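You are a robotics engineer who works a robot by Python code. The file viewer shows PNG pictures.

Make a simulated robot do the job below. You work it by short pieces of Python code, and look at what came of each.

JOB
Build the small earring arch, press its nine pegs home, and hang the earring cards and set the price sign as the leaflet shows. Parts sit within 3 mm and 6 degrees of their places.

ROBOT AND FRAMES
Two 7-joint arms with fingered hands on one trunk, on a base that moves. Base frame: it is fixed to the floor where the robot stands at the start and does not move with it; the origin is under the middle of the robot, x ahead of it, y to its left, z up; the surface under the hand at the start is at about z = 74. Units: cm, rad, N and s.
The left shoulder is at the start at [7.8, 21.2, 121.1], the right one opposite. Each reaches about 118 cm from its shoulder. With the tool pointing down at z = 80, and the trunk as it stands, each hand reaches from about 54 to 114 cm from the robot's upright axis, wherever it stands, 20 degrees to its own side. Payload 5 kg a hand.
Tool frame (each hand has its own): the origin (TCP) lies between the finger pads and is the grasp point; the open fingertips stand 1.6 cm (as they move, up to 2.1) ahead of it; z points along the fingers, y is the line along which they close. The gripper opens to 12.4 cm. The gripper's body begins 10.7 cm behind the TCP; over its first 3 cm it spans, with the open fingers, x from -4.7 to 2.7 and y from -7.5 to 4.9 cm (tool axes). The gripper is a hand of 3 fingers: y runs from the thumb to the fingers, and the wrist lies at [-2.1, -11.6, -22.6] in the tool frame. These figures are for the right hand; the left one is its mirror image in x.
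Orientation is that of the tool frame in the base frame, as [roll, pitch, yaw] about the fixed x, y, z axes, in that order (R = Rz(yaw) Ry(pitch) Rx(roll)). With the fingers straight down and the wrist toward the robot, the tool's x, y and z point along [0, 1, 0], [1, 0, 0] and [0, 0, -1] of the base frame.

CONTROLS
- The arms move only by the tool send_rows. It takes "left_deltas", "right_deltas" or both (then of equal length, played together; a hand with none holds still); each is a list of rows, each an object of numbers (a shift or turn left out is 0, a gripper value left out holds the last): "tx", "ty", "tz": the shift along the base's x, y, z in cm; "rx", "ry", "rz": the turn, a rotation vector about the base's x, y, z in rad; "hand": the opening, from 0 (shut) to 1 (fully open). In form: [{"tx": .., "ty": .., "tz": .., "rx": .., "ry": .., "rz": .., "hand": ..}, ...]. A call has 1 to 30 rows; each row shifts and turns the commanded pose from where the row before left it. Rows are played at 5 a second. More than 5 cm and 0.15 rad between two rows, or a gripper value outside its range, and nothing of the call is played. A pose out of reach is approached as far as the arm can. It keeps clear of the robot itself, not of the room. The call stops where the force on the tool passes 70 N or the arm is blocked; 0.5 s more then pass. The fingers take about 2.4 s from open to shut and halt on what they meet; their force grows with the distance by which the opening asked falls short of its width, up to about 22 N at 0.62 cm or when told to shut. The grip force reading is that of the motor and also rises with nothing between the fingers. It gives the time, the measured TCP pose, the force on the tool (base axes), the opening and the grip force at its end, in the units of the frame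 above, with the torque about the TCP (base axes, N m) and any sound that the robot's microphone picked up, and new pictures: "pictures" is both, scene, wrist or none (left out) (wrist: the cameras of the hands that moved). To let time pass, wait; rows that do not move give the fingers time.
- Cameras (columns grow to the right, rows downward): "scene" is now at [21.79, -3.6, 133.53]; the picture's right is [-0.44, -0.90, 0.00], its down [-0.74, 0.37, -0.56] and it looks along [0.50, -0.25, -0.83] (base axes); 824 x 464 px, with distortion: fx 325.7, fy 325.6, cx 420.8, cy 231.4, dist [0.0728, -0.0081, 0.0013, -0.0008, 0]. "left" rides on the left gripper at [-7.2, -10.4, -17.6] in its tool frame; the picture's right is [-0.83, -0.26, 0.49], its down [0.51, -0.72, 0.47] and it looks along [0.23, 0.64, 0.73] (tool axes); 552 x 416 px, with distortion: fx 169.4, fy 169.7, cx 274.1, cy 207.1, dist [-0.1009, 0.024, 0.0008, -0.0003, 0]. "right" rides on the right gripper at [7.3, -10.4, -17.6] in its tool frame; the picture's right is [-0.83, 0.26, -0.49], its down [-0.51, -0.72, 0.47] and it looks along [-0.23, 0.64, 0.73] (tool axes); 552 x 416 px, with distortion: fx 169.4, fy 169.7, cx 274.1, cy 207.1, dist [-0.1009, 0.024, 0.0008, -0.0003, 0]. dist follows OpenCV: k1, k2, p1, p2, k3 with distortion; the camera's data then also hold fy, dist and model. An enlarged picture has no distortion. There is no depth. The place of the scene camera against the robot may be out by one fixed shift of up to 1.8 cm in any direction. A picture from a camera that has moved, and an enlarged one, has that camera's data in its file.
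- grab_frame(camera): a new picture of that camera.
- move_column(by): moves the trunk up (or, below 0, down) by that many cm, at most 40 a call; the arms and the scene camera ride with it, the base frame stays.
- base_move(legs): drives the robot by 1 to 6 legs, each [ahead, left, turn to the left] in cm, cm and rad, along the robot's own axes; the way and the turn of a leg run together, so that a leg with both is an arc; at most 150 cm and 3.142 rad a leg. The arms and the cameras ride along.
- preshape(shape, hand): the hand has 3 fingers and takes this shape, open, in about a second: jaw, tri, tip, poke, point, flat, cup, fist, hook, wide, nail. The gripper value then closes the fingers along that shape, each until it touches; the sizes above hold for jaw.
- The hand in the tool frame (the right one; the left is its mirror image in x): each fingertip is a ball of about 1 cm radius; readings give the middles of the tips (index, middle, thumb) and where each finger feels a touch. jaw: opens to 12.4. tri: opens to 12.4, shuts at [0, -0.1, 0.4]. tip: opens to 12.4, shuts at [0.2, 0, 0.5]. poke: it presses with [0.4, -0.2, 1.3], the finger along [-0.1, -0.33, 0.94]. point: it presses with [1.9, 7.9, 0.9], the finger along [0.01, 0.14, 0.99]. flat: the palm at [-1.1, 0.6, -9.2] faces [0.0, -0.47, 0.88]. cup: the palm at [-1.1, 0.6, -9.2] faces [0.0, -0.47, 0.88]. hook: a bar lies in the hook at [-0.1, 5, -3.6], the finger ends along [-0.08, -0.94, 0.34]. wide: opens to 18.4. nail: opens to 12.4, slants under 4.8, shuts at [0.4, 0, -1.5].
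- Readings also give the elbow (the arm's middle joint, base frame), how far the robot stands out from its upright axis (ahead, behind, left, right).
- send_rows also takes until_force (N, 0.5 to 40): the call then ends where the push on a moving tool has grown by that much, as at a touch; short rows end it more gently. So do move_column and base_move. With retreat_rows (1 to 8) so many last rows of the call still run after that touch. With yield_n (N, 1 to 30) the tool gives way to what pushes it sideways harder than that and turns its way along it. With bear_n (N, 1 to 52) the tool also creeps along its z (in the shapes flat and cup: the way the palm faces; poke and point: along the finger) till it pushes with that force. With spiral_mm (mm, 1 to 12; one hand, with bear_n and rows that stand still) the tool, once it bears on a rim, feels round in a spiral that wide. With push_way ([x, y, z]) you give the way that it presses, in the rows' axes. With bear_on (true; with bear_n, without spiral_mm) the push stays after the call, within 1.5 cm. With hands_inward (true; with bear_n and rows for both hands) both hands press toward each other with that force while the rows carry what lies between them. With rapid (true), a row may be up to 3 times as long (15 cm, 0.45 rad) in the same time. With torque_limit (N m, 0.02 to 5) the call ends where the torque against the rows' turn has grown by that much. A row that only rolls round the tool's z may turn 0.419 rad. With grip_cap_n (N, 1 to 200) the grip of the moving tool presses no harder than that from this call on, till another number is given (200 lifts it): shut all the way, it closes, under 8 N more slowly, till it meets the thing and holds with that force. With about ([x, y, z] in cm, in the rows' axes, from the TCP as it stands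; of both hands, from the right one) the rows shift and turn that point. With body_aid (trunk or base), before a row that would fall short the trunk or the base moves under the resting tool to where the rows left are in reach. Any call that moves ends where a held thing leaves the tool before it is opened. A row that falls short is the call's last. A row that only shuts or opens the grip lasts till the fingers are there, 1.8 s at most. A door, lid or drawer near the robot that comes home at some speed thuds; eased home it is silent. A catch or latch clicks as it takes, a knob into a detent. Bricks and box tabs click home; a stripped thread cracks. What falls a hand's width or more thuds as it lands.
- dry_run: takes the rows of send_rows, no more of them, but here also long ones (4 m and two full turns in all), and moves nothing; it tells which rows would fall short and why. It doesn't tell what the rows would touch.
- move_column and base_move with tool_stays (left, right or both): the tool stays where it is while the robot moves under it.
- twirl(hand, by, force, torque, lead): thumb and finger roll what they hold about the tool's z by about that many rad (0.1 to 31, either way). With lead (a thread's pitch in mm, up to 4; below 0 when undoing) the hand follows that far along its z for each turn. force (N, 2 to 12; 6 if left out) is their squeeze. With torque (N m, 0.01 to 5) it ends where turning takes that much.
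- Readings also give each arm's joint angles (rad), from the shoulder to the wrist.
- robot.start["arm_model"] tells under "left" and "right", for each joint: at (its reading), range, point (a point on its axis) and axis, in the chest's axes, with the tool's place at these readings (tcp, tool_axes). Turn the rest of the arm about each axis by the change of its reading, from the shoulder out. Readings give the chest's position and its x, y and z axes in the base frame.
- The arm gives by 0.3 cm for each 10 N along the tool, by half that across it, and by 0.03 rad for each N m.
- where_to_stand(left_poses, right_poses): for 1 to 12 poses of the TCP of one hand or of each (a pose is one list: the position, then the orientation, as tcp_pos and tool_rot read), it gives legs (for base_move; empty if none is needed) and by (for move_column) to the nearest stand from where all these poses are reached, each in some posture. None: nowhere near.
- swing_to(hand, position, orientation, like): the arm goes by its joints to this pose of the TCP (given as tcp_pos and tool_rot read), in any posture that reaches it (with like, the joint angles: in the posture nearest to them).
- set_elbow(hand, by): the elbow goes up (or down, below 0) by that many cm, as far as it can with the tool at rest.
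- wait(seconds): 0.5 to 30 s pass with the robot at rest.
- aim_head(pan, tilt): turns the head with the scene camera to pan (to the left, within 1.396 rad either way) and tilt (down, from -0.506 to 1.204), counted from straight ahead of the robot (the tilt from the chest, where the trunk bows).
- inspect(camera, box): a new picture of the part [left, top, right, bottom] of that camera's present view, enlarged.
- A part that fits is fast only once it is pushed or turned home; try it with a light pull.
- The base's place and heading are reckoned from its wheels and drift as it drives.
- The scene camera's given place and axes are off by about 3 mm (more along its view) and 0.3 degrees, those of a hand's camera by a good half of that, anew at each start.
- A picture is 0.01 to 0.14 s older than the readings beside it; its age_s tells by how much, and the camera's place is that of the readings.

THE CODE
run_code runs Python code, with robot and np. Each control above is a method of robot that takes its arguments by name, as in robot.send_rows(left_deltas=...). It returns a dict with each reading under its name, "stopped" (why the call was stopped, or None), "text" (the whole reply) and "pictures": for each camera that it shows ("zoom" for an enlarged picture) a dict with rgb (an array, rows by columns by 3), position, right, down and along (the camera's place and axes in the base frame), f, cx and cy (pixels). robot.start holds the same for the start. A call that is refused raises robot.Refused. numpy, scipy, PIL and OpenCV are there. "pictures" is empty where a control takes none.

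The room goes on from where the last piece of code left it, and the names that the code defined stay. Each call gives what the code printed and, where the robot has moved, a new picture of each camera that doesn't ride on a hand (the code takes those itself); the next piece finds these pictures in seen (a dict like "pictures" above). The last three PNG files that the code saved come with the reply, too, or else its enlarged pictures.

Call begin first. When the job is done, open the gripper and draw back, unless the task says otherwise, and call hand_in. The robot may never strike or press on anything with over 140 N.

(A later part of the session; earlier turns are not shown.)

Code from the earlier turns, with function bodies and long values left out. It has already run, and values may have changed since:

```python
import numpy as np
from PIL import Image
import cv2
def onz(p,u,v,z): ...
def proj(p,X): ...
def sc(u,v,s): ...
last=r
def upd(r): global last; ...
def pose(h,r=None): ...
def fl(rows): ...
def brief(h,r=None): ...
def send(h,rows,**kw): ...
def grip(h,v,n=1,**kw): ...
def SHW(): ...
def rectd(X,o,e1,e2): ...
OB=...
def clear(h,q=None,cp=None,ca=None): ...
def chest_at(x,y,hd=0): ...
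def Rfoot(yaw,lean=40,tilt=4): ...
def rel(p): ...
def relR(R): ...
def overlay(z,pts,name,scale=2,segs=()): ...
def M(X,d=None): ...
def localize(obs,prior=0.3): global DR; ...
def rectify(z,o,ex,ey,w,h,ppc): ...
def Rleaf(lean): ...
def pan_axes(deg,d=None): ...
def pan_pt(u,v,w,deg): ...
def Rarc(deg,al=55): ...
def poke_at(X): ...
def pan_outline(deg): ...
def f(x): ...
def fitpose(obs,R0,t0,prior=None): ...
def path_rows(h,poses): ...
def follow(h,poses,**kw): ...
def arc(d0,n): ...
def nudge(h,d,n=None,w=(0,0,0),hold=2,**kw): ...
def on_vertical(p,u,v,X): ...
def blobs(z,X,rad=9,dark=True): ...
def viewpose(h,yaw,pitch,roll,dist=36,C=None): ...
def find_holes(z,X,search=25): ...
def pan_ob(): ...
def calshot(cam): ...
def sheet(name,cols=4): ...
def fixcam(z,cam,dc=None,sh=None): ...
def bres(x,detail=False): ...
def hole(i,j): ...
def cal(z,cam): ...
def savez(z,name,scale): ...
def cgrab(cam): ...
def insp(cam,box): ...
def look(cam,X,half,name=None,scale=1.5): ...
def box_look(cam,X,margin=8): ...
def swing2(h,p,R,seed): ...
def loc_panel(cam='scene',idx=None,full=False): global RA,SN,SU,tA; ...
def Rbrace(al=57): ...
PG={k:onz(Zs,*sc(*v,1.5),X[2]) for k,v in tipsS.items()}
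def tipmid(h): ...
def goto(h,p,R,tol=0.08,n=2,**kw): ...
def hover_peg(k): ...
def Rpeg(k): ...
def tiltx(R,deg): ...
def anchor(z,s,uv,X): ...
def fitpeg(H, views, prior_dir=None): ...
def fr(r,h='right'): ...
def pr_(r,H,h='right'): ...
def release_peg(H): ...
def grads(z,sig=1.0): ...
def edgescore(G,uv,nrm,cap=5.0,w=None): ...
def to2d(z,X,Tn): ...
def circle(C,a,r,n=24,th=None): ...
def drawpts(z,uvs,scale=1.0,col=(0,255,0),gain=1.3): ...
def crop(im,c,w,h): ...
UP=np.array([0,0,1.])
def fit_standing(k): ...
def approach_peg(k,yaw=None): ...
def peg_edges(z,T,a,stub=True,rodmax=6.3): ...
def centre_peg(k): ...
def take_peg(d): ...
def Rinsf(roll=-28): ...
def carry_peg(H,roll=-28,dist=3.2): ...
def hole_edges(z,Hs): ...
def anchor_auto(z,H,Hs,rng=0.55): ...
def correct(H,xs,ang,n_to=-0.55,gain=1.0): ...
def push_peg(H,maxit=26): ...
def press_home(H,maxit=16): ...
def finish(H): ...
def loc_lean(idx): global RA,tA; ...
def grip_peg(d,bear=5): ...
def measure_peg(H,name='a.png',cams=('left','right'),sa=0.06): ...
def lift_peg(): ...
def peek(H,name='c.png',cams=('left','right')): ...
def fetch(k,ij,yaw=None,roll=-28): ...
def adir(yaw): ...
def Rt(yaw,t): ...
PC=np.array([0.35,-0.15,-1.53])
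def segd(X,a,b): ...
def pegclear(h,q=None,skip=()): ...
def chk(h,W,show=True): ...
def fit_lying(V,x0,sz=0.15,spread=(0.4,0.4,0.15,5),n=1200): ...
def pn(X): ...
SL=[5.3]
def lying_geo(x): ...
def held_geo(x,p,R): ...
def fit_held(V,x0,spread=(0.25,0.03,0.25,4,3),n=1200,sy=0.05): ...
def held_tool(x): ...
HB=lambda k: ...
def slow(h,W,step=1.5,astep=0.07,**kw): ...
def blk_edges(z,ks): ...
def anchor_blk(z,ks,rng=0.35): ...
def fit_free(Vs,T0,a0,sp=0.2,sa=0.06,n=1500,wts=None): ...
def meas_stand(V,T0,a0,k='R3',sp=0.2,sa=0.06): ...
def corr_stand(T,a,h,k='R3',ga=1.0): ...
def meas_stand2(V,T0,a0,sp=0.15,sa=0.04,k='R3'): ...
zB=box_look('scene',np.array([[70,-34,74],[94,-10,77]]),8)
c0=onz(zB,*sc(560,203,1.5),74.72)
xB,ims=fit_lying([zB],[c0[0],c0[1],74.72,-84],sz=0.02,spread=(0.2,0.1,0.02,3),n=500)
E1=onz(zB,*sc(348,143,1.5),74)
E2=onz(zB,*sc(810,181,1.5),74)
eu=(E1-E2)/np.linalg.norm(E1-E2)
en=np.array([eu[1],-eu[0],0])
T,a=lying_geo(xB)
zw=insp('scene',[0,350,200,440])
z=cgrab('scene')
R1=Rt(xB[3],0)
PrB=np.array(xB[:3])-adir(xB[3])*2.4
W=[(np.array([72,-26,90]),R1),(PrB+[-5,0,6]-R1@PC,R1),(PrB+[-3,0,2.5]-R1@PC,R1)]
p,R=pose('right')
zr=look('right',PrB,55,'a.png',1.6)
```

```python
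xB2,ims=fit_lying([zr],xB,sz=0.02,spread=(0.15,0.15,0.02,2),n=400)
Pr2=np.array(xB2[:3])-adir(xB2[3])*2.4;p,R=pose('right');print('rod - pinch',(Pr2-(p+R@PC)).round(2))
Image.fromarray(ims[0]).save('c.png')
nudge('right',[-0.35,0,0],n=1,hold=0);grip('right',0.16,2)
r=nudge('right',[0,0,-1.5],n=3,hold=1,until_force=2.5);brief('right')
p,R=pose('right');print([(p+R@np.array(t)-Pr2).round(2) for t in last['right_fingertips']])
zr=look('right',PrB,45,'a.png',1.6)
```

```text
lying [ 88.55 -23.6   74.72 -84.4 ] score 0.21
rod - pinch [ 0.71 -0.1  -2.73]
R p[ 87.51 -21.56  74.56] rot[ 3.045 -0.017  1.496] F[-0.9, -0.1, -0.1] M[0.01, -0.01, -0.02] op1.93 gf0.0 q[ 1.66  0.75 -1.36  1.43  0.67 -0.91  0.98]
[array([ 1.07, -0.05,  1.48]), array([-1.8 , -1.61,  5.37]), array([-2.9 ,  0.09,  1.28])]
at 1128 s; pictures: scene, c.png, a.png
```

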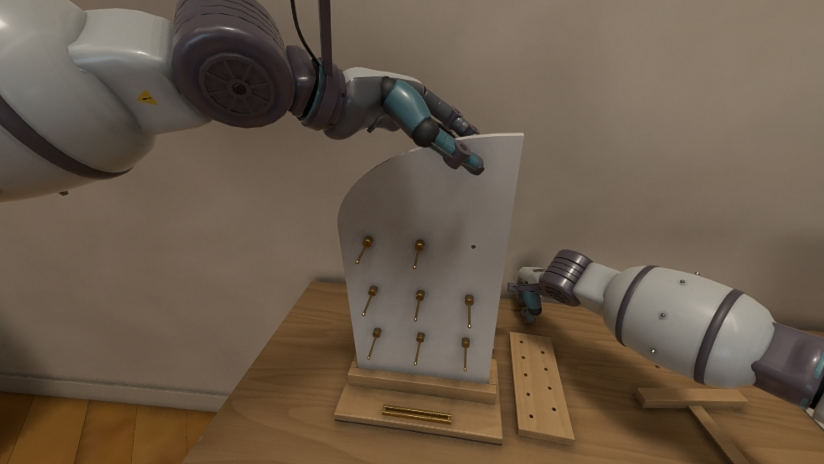

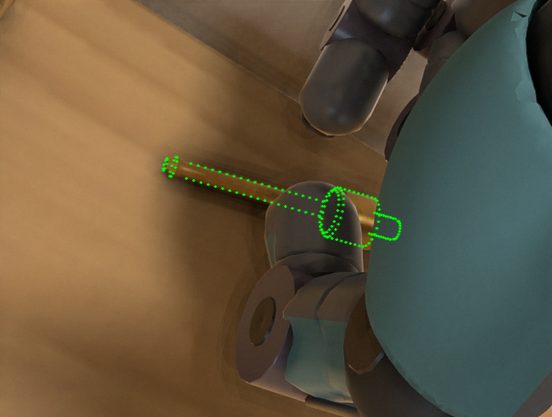

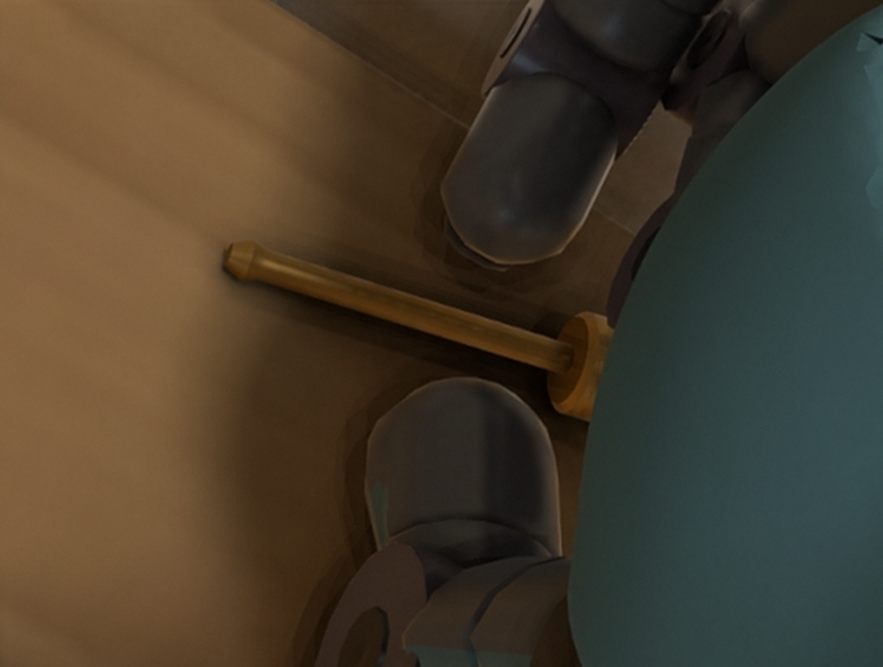

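```python
xB2,ims=fit_lying([zr],xB2,sz=0.02,spread=(0.15,0.15,0.02,2),n=400);Pr2=np.array(xB2[:3])-adir(xB2[3])*2.4;Pr2[2]=74.5
r=grip('right',0.26,3);brief('right')
p,R=pose('right');print([(p+R@np.array(t)-Pr2).round(2) for t in last['right_fingertips']])
r=send('right',[{'tz':-0.2}]*8,until_force=2.2);brief('right')
p,R=pose('right');print([(p+R@np.array(t)-Pr2).round(2) for t in last['right_fingertips']])
zr=look('right',PrB,45,'a.png',1.6)
```

```text
lying [ 88.47 -23.84  74.72 -85.55] score 0.32
R p[ 87.46 -21.52  74.51] rot[ 3.04  -0.014  1.496] F[-4.5, 0.2, -1.4] M[-0.01, -0.21, 0.03] op3.22 gf0.1 q[ 1.66  0.75 -1.36  1.44  0.66 -0.91  0.98] right_touch:[[0.39, 7.3, -4.64], None, None]
[array([1.64, 0.12, 1.68]), array([-1.84, -1.31,  5.54]), array([-3.62,  0.46,  1.42])]
R p[ 87.44 -21.49  74.36] rot[ 3.036 -0.012  1.5  ] F[-4.8, 0.1, -0.6] M[-0.05, -0.22, 0.02] op3.26 gf0.1 q[ 1.65  0.75 -1.36  1.44  0.66 -0.9   0.98] STOP:stopped in row 3 (right hand): the force on the tool changed by as much as was asked; the commanded pose now lies on the row's line, as far along as the tool got right_touch:[[0.4, 7.36, -4.73], None, None]
[array([1.67, 0.18, 1.54]), array([-1.88, -1.27,  5.39]), array([-3.64,  0.48,  1.25])]
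at 1130 s; pictures: scene, a.png
```

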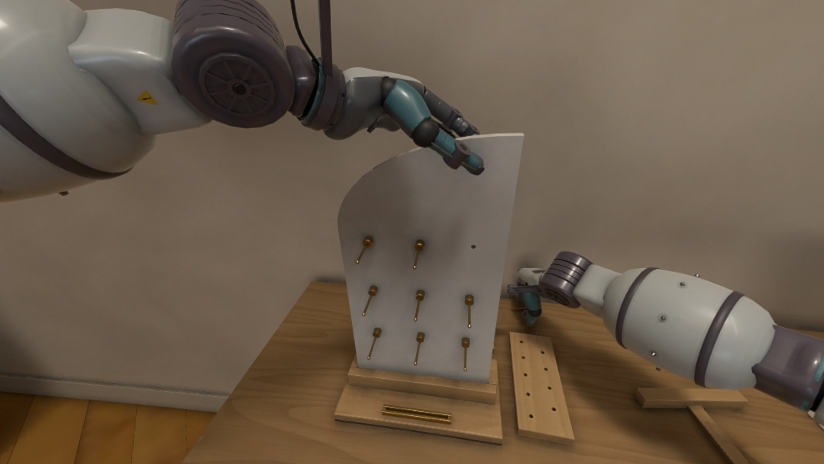

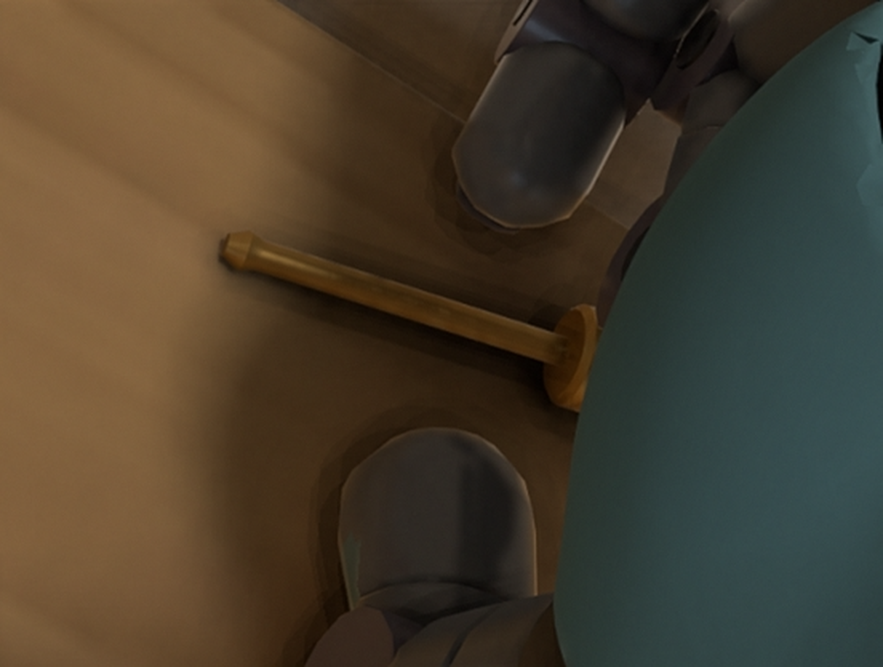

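```python
r=grip('right',0.215,3);brief('right')
r=nudge('right',[0,0,-0.7],n=4,hold=1);brief('right')
p,R=pose('right');print([(p+R@np.array(t)-Pr2).round(2) for t in last['right_fingertips']])
r=send('right',[{'hand':0.17},{'tx':0.25},{'hand':0.12},{'tx':0.3},{}]);brief('right')
r=send('right',[{'tz':-0.15}]*6,until_force=2.2);brief('right')
p,R=pose('right');print([(p+R@np.array(t)-Pr2).round(2) for t in last['right_fingertips']])
zr=look('right',PrB,45,'a.png',1.6)
```

```text
R p[ 87.53 -21.61  74.25] rot[ 3.046 -0.01   1.49 ] F[0.4, -0.8, 0.2] M[0.04, -0.03, -0.02] op2.66 gf0.2 q[ 1.66  0.75 -1.36  1.43  0.66 -0.91  0.98] right_touch:[[0.42, 7.11, -4.64], None, None]
R p[ 87.47 -21.64  73.73] rot[ 3.046 -0.01   1.49 ] F[0.3, 0.3, 2.0] M[0.01, 0.05, 0.0] op2.66 gf0.0 q[ 1.65  0.74 -1.36  1.42  0.66 -0.9   0.98] right_touch:[None, None, [0.27, -2.5, -0.59]]
[array([1.31, 0.14, 0.85]), array([-1.86, -1.46,  4.9 ]), array([-3.33,  0.31,  0.63])]
R p[ 87.96 -21.55  73.58] rot[ 3.044 -0.01   1.49 ] F[-1.1, 0.5, -0.3] M[0.0, 0.01, 0.0] op1.36 gf0.1 q[ 1.65  0.74 -1.36  1.4   0.66 -0.9   0.97] right_touch:[[0.52, 6.59, -4.32], None, [0.36, -1.89, -0.57]]
R p[ 88.   -21.61  73.52] rot[ 3.044 -0.01   1.492] F[-1.3, 0.6, 0.3] M[0.01, -0.07, 0.04] op1.47 gf0.0 q[ 1.65  0.74 -1.36  1.41  0.66 -0.9   0.97] STOP:stopped in row 2 (right hand): the force on the tool changed by as much as was asked; the commanded pose now lies on the row's line, as far along as the tool got right_touch:[[0.4, 6.57, -4.41], None, [0.26, -1.97, -0.56]]
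[array([1.4 , 0.28, 0.6 ]), array([-1.33, -1.44,  4.69]), array([-2.29,  0.3 ,  0.45])]
at 1136 s; pictures: scene, a.png
```

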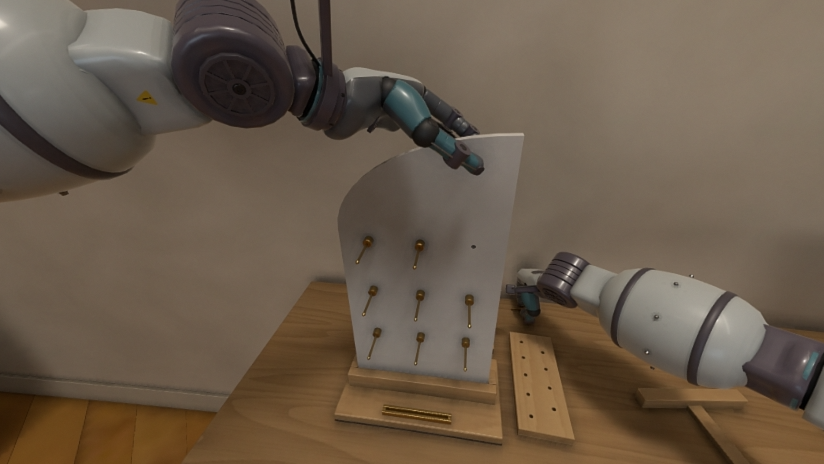

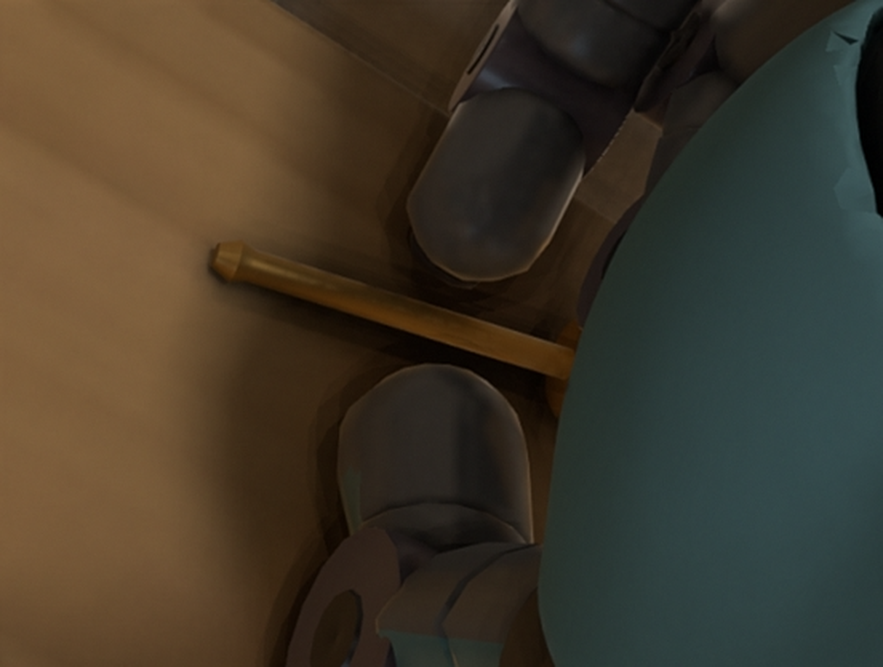

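```python
r=send('right',[{'hand':0.07},{'tx':0.2},{}],grip_cap_n=5)
r=send('right',[{'hand':0.0},{},{},{}],grip_cap_n=5);brief('right');print(r['right_fingertips'])
r=nudge('right',[-0.6,0,0.35],n=3,hold=1);brief('right')
r=nudge('right',[-2.4,0,0.35],n=5,hold=3);brief('right')
p,R=pose('right');zr=look('right',p+R@PC,45,'a.png',1.6);zs=look('scene',p+R@PC+[0,0,1],45,'b.png',1.3)
```

```text
R p[ 88.25 -21.56  73.59] rot[ 3.046 -0.01   1.49 ] F[0.0, 0.0, 1.2] M[0.0, 0.04, 0.01] op0.02 gf4.2 q[ 1.65  0.73 -1.35  1.4   0.66 -0.9   0.97] right_touch:[[0.4, 0.13, -1.04], None, [0.54, -0.27, -1.01]]
[[0.55, 0.76, -1.36], [-1.16, -0.54, -6.61], [0.24, -0.99, -1.67]]
R p[ 87.6  -21.69  73.96] rot[ 3.046 -0.01   1.49 ] F[0.1, -0.2, -0.9] M[0.03, 0.0, 0.02] op0.02 gf5.2 q[ 1.65  0.74 -1.35  1.42  0.66 -0.91  0.98] right_touch:[[0.46, 0.07, -0.91], None, [0.6, -0.22, -0.96]]
R p[ 85.36 -21.55  74.32] rot[ 3.046 -0.01   1.49 ] F[-0.3, -0.9, -1.1] M[0.04, -0.01, -0.02] op0.02 gf4.9 q[ 1.63  0.78 -1.34  1.5   0.64 -0.94  1.01] right_touch:[[0.48, 0.02, -0.84], None, [0.7, -0.29, -0.93]]
at 1141 s; pictures: scene, a.png, b.png
```

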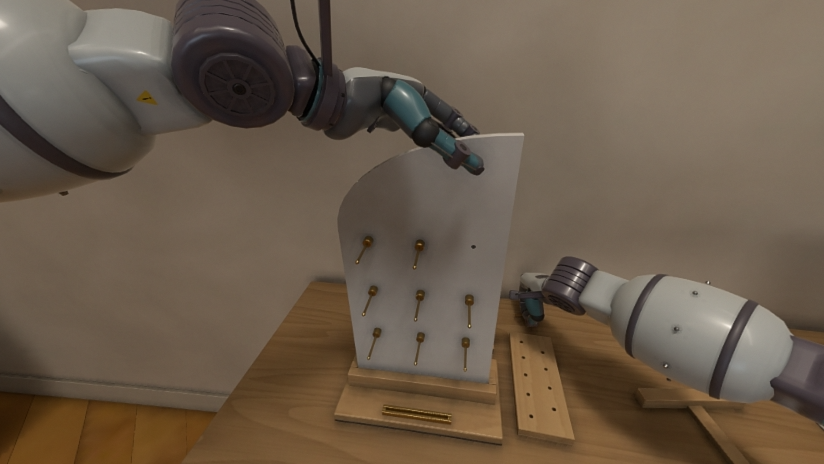

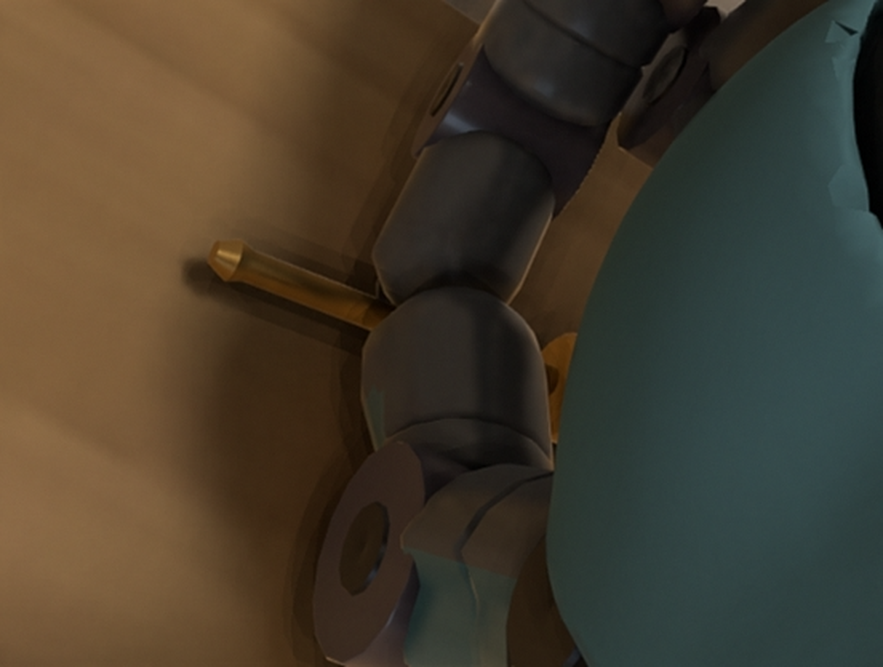

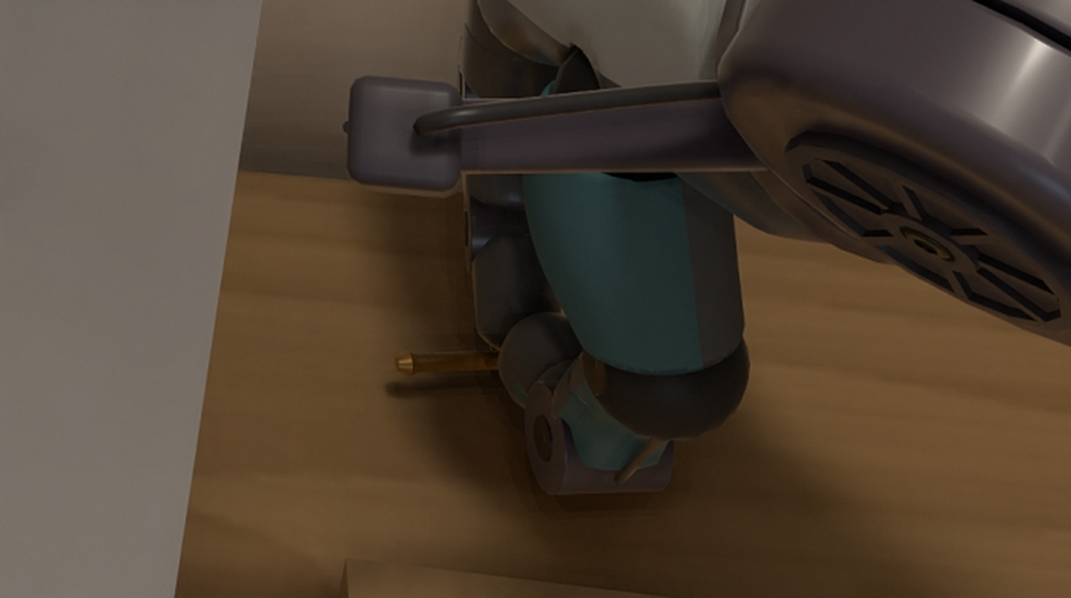

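```python
p,R=pose('right');G0=p+R@PC
Ra=Rt(-60,0);Rb=Rt(-22,0)
W=[(np.array([83.5,-30,G0[2]+0.2])-Ra@PC,Ra),(np.array([75,-35,G0[2]+0.2])-Rb@PC,Rb),(np.array([75,-35,75.4])-Rb@PC,Rb)]
chk('right',W);slow('right',W,1.2,0.07,until_force=5)
r=send('right',[{'tz':-0.12}]*6,until_force=1.8);brief('right')
p,R=pose('right');print((p+R@PC).round(2))
zr=look('right',p+R@PC,45,'a.png',1.6)
```

```text
[ 1.66  0.93 -1.37  1.38  1.32 -0.62  0.05] 0.0 {'wall': (1.0, 'pip'), 'table': (2.6, 'pip'), 'panel': (11.1, 'cam')}
[ 1.53  0.99 -1.16  1.28  1.96 -0.97 -1.08] 0.0 {'leaf': (10.1, 'fore15'), 'wall': (3.7, 'pip'), 'table': (2.7, 'pip')}
[ 1.52  0.99 -1.16  1.28  1.96 -0.97 -1.09] 0.0 {'leaf': (10.0, 'fore15'), 'table': (2.1, 'pip')}
R p[ 75.25 -34.92  73.75] rot[ 3.049 -0.014  2.636] F[-0.7, 0.1, 0.4] M[-0.01, 0.03, 0.01] op0.02 gf4.9 q[ 1.57  1.   -1.24  1.28  2.   -0.94 -1.11] right_touch:[[0.43, 0.03, -0.97], None, [0.7, -0.38, -0.76]]
R p[ 75.29 -34.95  73.79] rot[ 3.05  -0.012  2.636] F[-0.3, 0.4, 0.9] M[0.0, 0.01, 0.01] op0.02 gf4.7 q[ 1.57  1.   -1.24  1.28  2.   -0.94 -1.11] STOP:stopped in row 4 (right hand): the force on the tool changed by as much as was asked; the commanded pose now lies on the row's line, as far along as the tool got right_touch:[[0.42, 0.15, -0.93], None, [0.72, -0.32, -0.71]]
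[ 74.86 -35.04  75.3 ]
at 1151 s; pictures: scene, a.png
```

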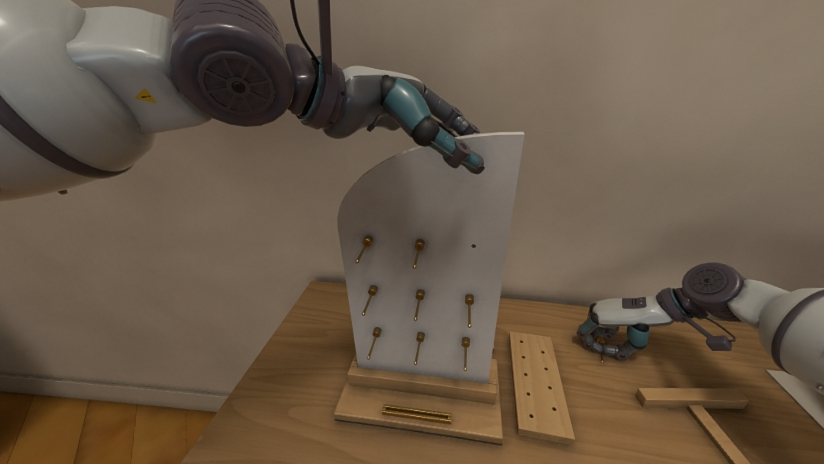

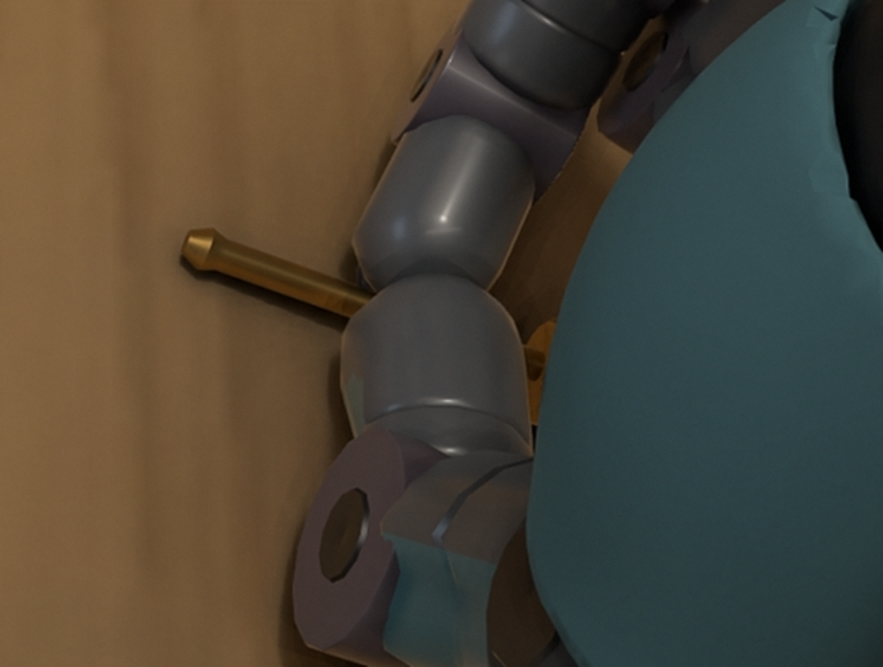

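```python
r=send('right',[{'tz':-0.12},{},{'hand':0.04},{'hand':0.06},{'hand':0.08},{},{},{'hand':0.13},{},{}]);brief('right')
p,R=pose('right');G0=p+R@PC
R1=Rt(-22,45)
W=[(p+[0,0,3],R),(G0+[-0.5,0,3]-R1@PC,R1)];chk('right',W);slow('right',W,1.5,0.1)
C0=G0+adir(-22)*2.7;C0[2]=74.72
zr=look('right',G0,45);zs=look('scene',G0,35)
xB,ims=fit_lying([zr],[C0[0],C0[1],74.72,-22],sz=0.02,spread=(0.3,0.3,0.02,4),n=800)
T,a=lying_geo(xB);Image.fromarray(np.hstack([ims[0][:410],cv2.resize(drawpts(zs,[peg_edges(zs,T,a)[0]]),(728,410))])).save('a.png')
```

```text
R p[ 75.33 -34.97  73.71] rot[ 3.049 -0.015  2.636] F[-0.6, -0.5, 2.9] M[-0.08, 0.05, -0.03] op1.79 gf0.0 q[ 1.57  1.   -1.24  1.27  2.   -0.94 -1.11] right_touch:[None, None, [0.31, -2.33, -0.6]]
[ 1.6   1.02 -1.23  1.31  2.   -0.97 -1.07] 0.0 {'leaf': (10.0, 'fore15'), 'table': (2.5, 'pip')}
[ 1.33  1.21 -1.15  1.73  1.19 -0.22 -0.83] 0.0 {'leaf': (11.6, 'fore3'), 'table': (4.9, 'pip')}
R p[ 75.71 -35.28  77.32] rot[2.927 0.766 2.591] F[0.2, 0.3, 0.0] M[0.02, 0.01, -0.02] op1.65 gf0.1 q[ 1.4   1.22 -1.23  1.73  1.19 -0.2  -0.81]
lying [ 77.32 -35.66  74.72 -21.41] score 0.42
at 1157 s; pictures: scene, a.png
```

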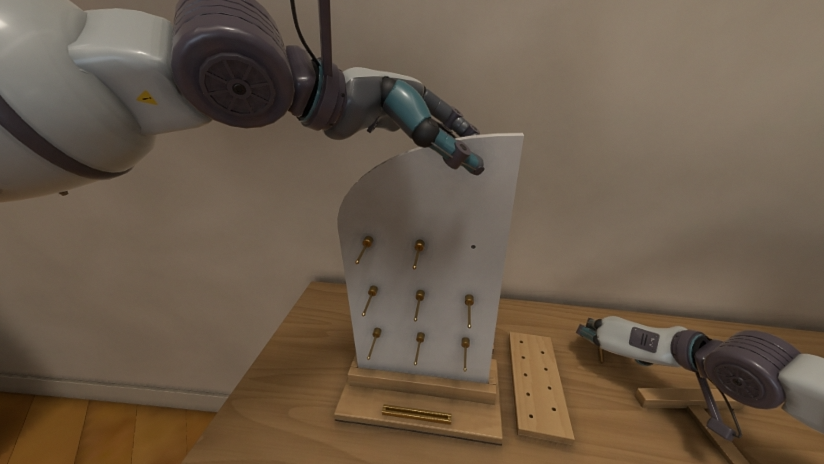

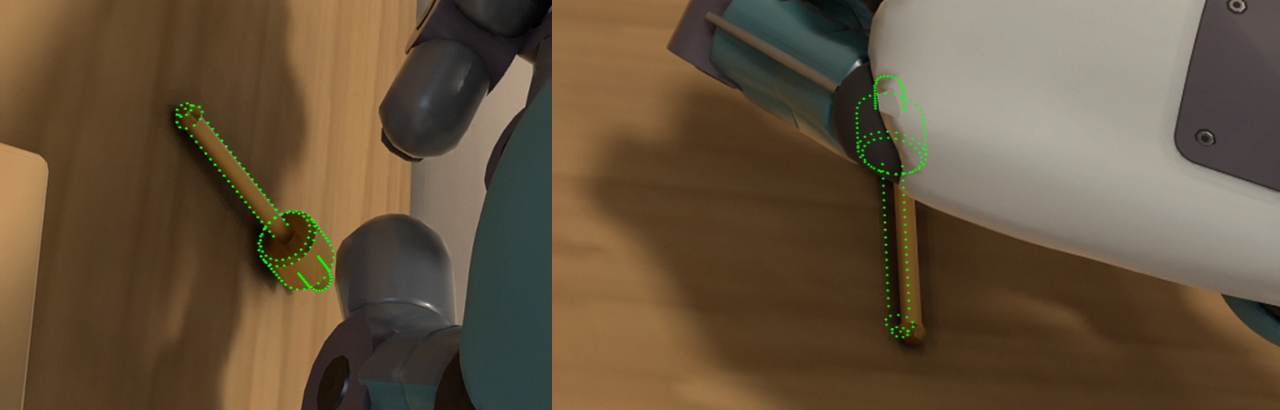

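```python
R1=Rt(xB[3],45);Pg=np.array(xB[:3])-adir(xB[3])*2.25;Pg[2]=75.3
goto('right',Pg+[0,0,1.0]-R1@PC,R1,step=1.0)
r=send('right',[{'hand':0.11}]+[{'tz':-0.2}]*8,until_force=2.5);brief('right')
r=send('right',[{}]*3,bear_n=3,push_way=[0,0,-1]);brief('right')
p,R=pose('right');print([(p+R@np.array(t)-Pg+[0,0,1.3]).round(2) for t in last['right_fingertips']])
r=send('right',[{'hand':0.0},{},{},{},{}],bear_n=3,push_way=[0,0,-1],grip_cap_n=6);brief('right');print(r['right_fingertips'])
r=nudge('right',[0,0,1.2],n=4,hold=3);brief('right')
p,R=pose('right');zr=look('right',p+R@PC,40)
xh,ims=fit_held([zr],[-1.1,0,2.1,50,0],spread=(0.25,0.03,0.25,5,3),n=1000);Image.fromarray(cv2.resize(ims[0],None,fx=1.5,fy=1.5)).save('a.png')
```

```text
R p[ 76.5  -35.13  74.37] rot[2.928 0.765 2.592] F[0.8, -1.3, 1.9] M[-0.02, 0.02, 0.0] op1.32 gf0.1 q[ 1.39  1.18 -1.26  1.67  1.22 -0.16 -0.85] STOP:stopped in row 9 (right hand): the force on the tool changed by as much as was asked; the commanded pose now lies on the row's line, as far along as the tool got right_touch:[None, None, [0.89, -2.15, -0.73]]
R p[ 76.5  -35.15  74.36] rot[2.928 0.765 2.592] F[0.5, 0.7, 3.2] M[-0.07, 0.05, 0.04] op1.32 gf0.0 q[ 1.39  1.18 -1.26  1.67  1.22 -0.16 -0.86] right_touch:[None, None, [0.86, -2.09, -0.75]]
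[array([0.68, 1.59, 1.27]), array([-2.02, -0.3 ,  5.14]), array([-0.62, -1.48,  1.06])]
R p[ 76.51 -35.09  74.35] rot[2.921 0.767 2.585] F[1.5, 0.0, 3.6] M[0.01, 0.07, 0.04] op0.0 gf6.3 q[ 1.39  1.18 -1.26  1.67  1.22 -0.16 -0.86] right_touch:[[0.53, 0.11, -0.66], None, [0.32, -0.33, -0.85]]
[[0.51, 0.9, -1.35], [-1.23, -0.47, -6.8], [0.29, -1.09, -1.66]]
R p[ 76.59 -35.23  75.5 ] rot[2.924 0.764 2.588] F[-0.5, -0.4, -0.2] M[0.0, -0.02, 0.01] op0.0 gf3.0 q[ 1.4   1.18 -1.25  1.69  1.22 -0.18 -0.85] right_touch:[[0.54, 0.05, -0.84], None, [0.5, -0.35, -0.84]]
held [-1.17  0.01  1.42 52.59  0.18] score 0.19 collar [-38.61  -0.57  18.26] dir [-0.236  0.116  0.965]
at 1164 s; pictures: scene, a.png
```

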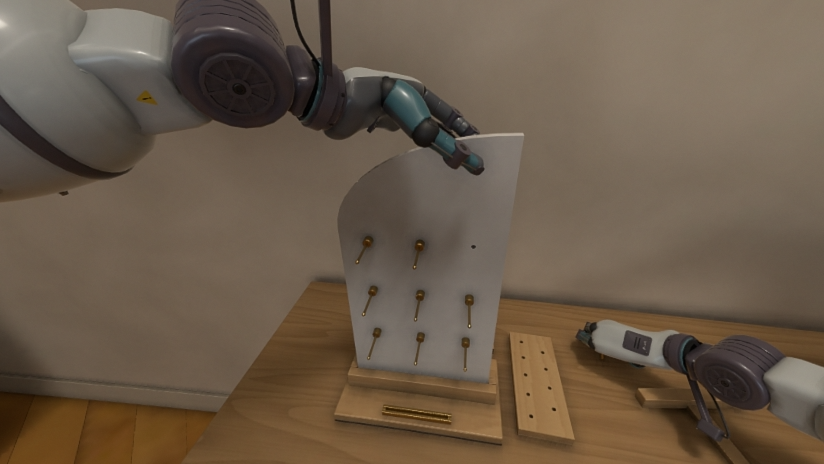

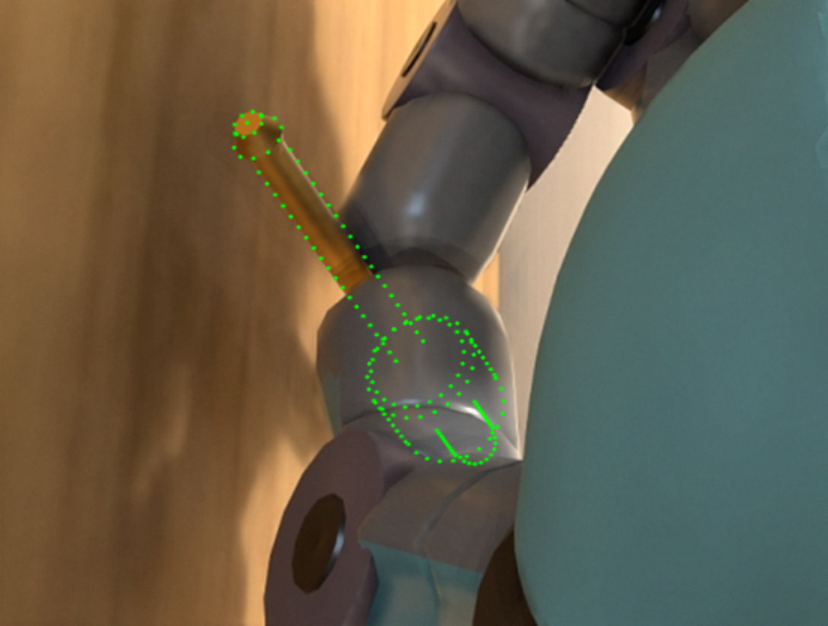

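```python
xh=np.array([-1.25,0,1.7,51,0]);Tt,at=held_tool(xh);R2=Rt(-72,-51)
p,R=pose('right');Rm=Rt(-45,-5)
W=[(p+[0,0,4],R),(np.array([68,-29,80])-Rm@Tt,Rm),(HB('R3')+[0.5,-1.5,3.5]-R2@Tt,R2),(HB('R3')+[0,0,1.6]-R2@Tt,R2)]
chk('right',W);slow('right',W,2.0,0.1)
nudge('right',[0,0,0],n=1,hold=1)
Hb=HB('R3');p,R=pose('right');T,a=held_geo(xh,p,R)
V={c:look(c,Hb+[0,0,3],hf) for c,hf in (('scene',45),('left',22))}
for c,nm in (('scene','b.png'),('left','c.png')):
    Image.fromarray(drawpts(V[c],[peg_edges(V[c],T,a)[0][::2],blk_edges(V[c],['R3','R2','L4','L3'])[0][::2]],1.3)).save(nm)
```

```text
[ 1.43  1.22 -1.23  1.73  1.23 -0.23 -0.83] 0.0 {'table': (3.8, 'pip')}
[ 1.5   1.21 -1.17  1.83  1.52 -0.74 -0.14] 0.0 {'table': (7.9, 'pip')}
[ 1.28  1.27 -1.12  1.88  2.07 -0.47  0.17] 0.0 {'table': (7.8, 'pip')}
[ 1.27  1.25 -1.15  1.89  2.03 -0.43  0.19] 0.0 {'table': (5.9, 'pip'), 'panel': (11.6, 'pip')}
R p[ 60.26 -18.39  80.19] rot[-3.088 -0.897  1.687] F[-0.1, -0.2, 0.4] M[-0.03, 0.02, -0.02] op0.0 gf2.8 q[ 1.25  1.25 -1.12  1.89  2.02 -0.43  0.19] right_touch:[[0.4, -0.06, -0.82], None, [0.49, -0.38, -0.66]]
at 1170 s; pictures: scene, b.png, c.png
```

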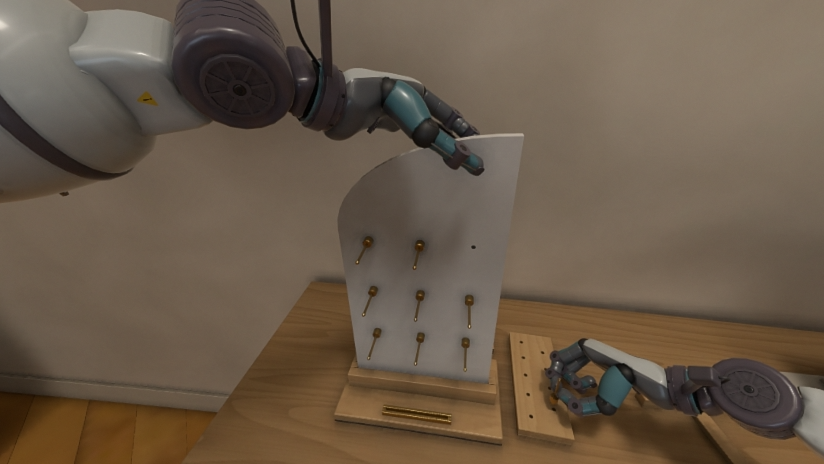

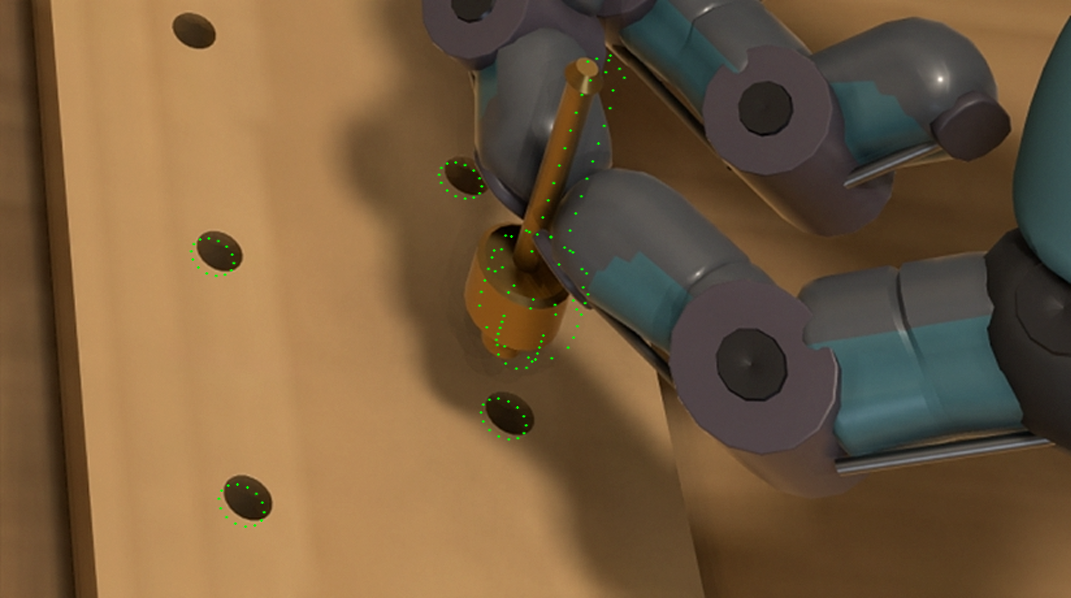

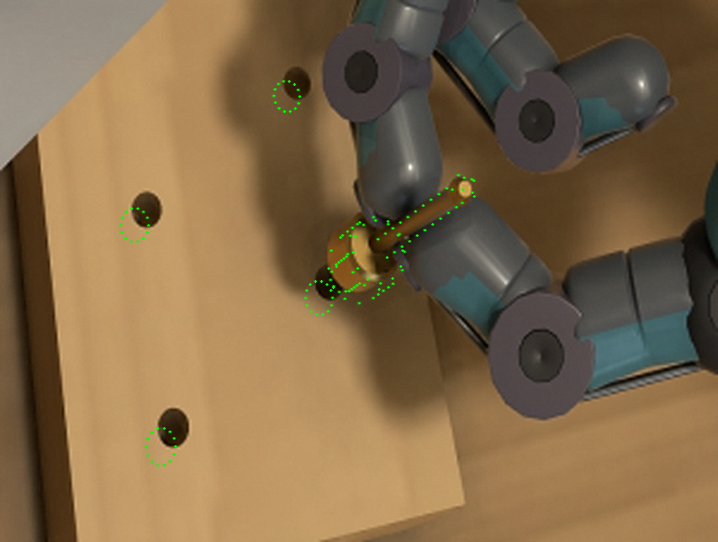

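```python
def meas_stand3(V,T0,a0,sp=0.15,sa=0.04,k='R3',rng=0.5):
    A={}
    for c in V: A[c],e,s_=anchor_blk(V[c],['L4','L3'],rng);print(c,e.round(2),round(s_,2),end='; ')
    T,a,s_=fit_free(list(A.values()),T0,a0,sp,sa,n=1200);print('stub-hole',(T-HB(k)).round(2),'dir',a.round(3),round(s_,2))
    SS={'scene':1.6,'left':2.4,'right':1.0}
    Image.fromarray(np.hstack([crop(drawpts(A[c],[peg_edges(A[c],T,a)[0],blk_edges(A[c],[k,'L4'])[0][::2]],SS[c],gain=1.6),proj(A[c],[T-a*1.2])[0]*SS[c],500,500) for c in A])).save('a.png')
    return T,a
T1,a1=meas_stand3(V,T+[0.1,0.35,0],-UP,0.2,0.04)
assert np.linalg.norm(a1+UP)<0.12
r=corr_stand(T1,a1,0.35);nudge('right',[0,0,0],n=1,hold=0);brief('right')
V={c:look(c,Hb+[0,0,3],hf) for c,hf in (('scene',45),('left',22))}
T1,a1=meas_stand3(V,Hb+[0,0,0.35],-UP,0.12,0.03)
```

```text
scene [-0.06  0.11 -0.07] 0.86; left [-0.19  0.3  -0.14] 0.86; stub-hole [0.03 0.48 1.72] dir [ 0.043 -0.021 -0.999] 0.73
R p[ 60.4  -18.84  78.97] rot[-3.023 -0.913  1.637] F[0.2, -0.9, 0.0] M[0.0, -0.03, -0.01] op0.0 gf2.8 q[ 1.23  1.23 -1.1   1.85  2.06 -0.47  0.17] right_touch:[[0.41, -0.01, -0.85], None, [0.5, -0.21, -0.7]]
scene [-0.06  0.12 -0.08] 0.86; left [-0.19  0.3  -0.14] 0.86; stub-hole [-0.04 -0.05  0.36] dir [ 0.001 -0.013 -1.   ] 0.74
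at 1171 s; pictures: scene, a.png
```

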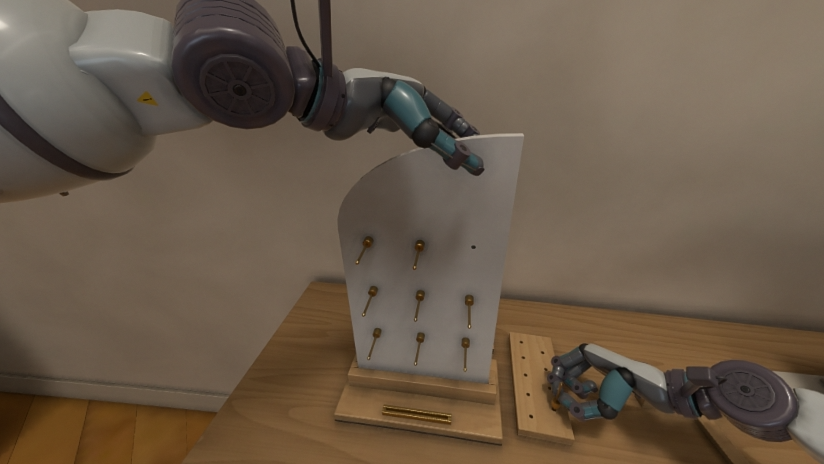

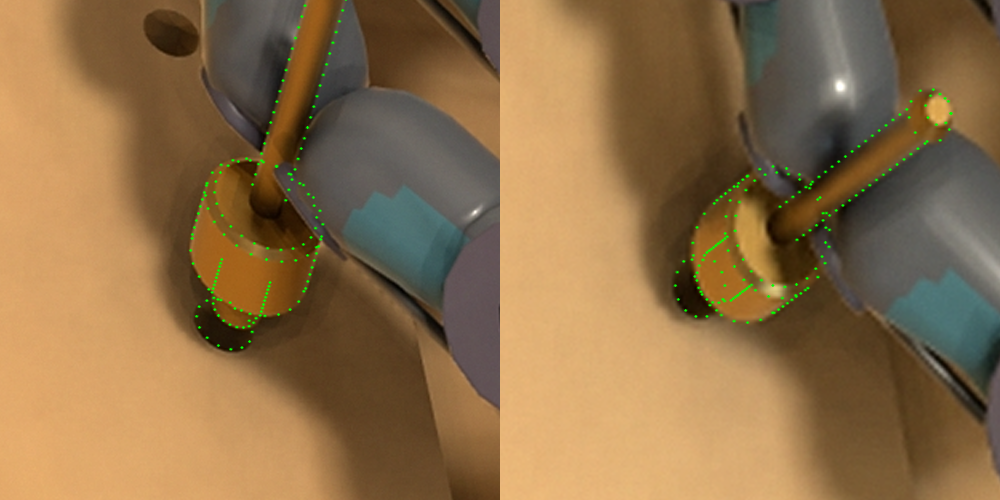

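```python
r=nudge('right',[0.04,0.04,-0.15],n=1,hold=0)
for i in range(4):
    r=nudge('right',[0,0,-0.18],n=1,hold=2);F=r.get('right_mean force');print(F,r['right_tcp_pos'])
    if F and F[2]>1.5: break
V={c:look(c,Hb+[0,0,3],hf) for c,hf in (('scene',45),('left',22))}
T1,a1=meas_stand3(V,Hb+[0,0,-0.45],-UP,0.12,0.03)
```

```text
[-0.4, 0.29, -0.54] [60.5, -18.85, 78.32]
[0.16, -0.03, 0.11] [60.29, -18.93, 78.37]
[-0.12, 0.48, 0.01] [60.46, -18.86, 78.03]
[-0.08, 0.48, -0.06] [60.44, -18.88, 77.88]
scene [-0.06  0.12 -0.07] 0.86; left [-0.2   0.3  -0.14] 0.86; stub-hole [ 0.05 -0.06 -0.6 ] dir [-0.001 -0.019 -1.   ] 0.78
at 1175 s; pictures: scene, a.png
```

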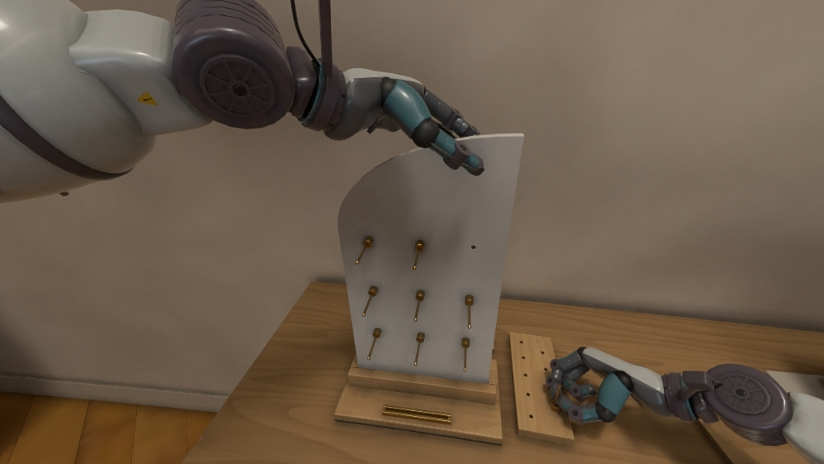

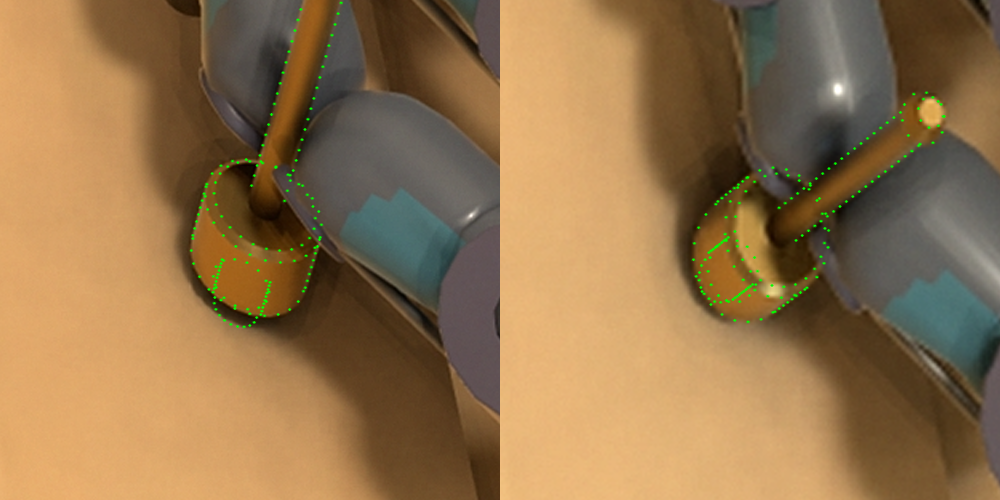

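```python
nudge('right',[0,0,-0.15],n=1,hold=1);r=send('right',[{'hand':0.08},{},{},{'hand':0.18},{}])
nudge('right',[1.0,-3.2,1.5],n=4,hold=0);nudge('right',[0,-1,7],n=4,hold=0)
Rk=tiltx(Rpeg('R3'),-4.5);W=[(np.array([72,-24,90]),Rk)];chk('right',W);slow('right',W,3,0.12)
r=upd(robot.base_move(legs=[[-15,0,0]],tool_stays='left'));print(r['stopped'],r['robot x, y, heading']);brief('left');brief('right')
zs=look('scene',HB('L3'),60);zz,e,s_=anchor_blk(zs,['L4','L3','L2','R1'],0.6);print('block offset',e.round(2),s_)
z=cgrab('scene');overlay(z,[HB(k) for k in PG]+[hole(2,2)],'a.png',1.5)
```

```text
[ 1.61  1.05 -1.06  1.7   1.67 -1.01 -0.49] 0.0 {}
R p[ 71.88 -24.12  90.  ] rot[ 3.065 -0.001  2.541] F[-0.5, 0.1, -0.3] M[0.0, 0.0, -0.01] op2.12 gf0.1 q[ 1.62  1.05 -1.06  1.7   1.67 -1.02 -0.49]
None [-19.46, 5.53, -0.01]
L p[ 62.89  -1.47 122.86] rot[3.131 0.995 1.424] F[1.1, -0.2, -0.2] M[0.01, -0.01, 0.0] op4.39 gf0.1 q[ 2.24  0.71 -1.44  1.68 -1.49  0.65 -1.9 ]
R p[ 56.74 -23.55  90.01] rot[ 3.065 -0.003  2.541] F[0.9, 0.0, 0.2] M[0.04, 0.0, -0.04] op2.12 gf0.0 q[ 1.62  1.06 -1.06  1.7   1.67 -1.02 -0.49]
block offset [0.07 0.09 0.03] 0.8965924700204281
at 1187 s; pictures: scene, a.png
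```

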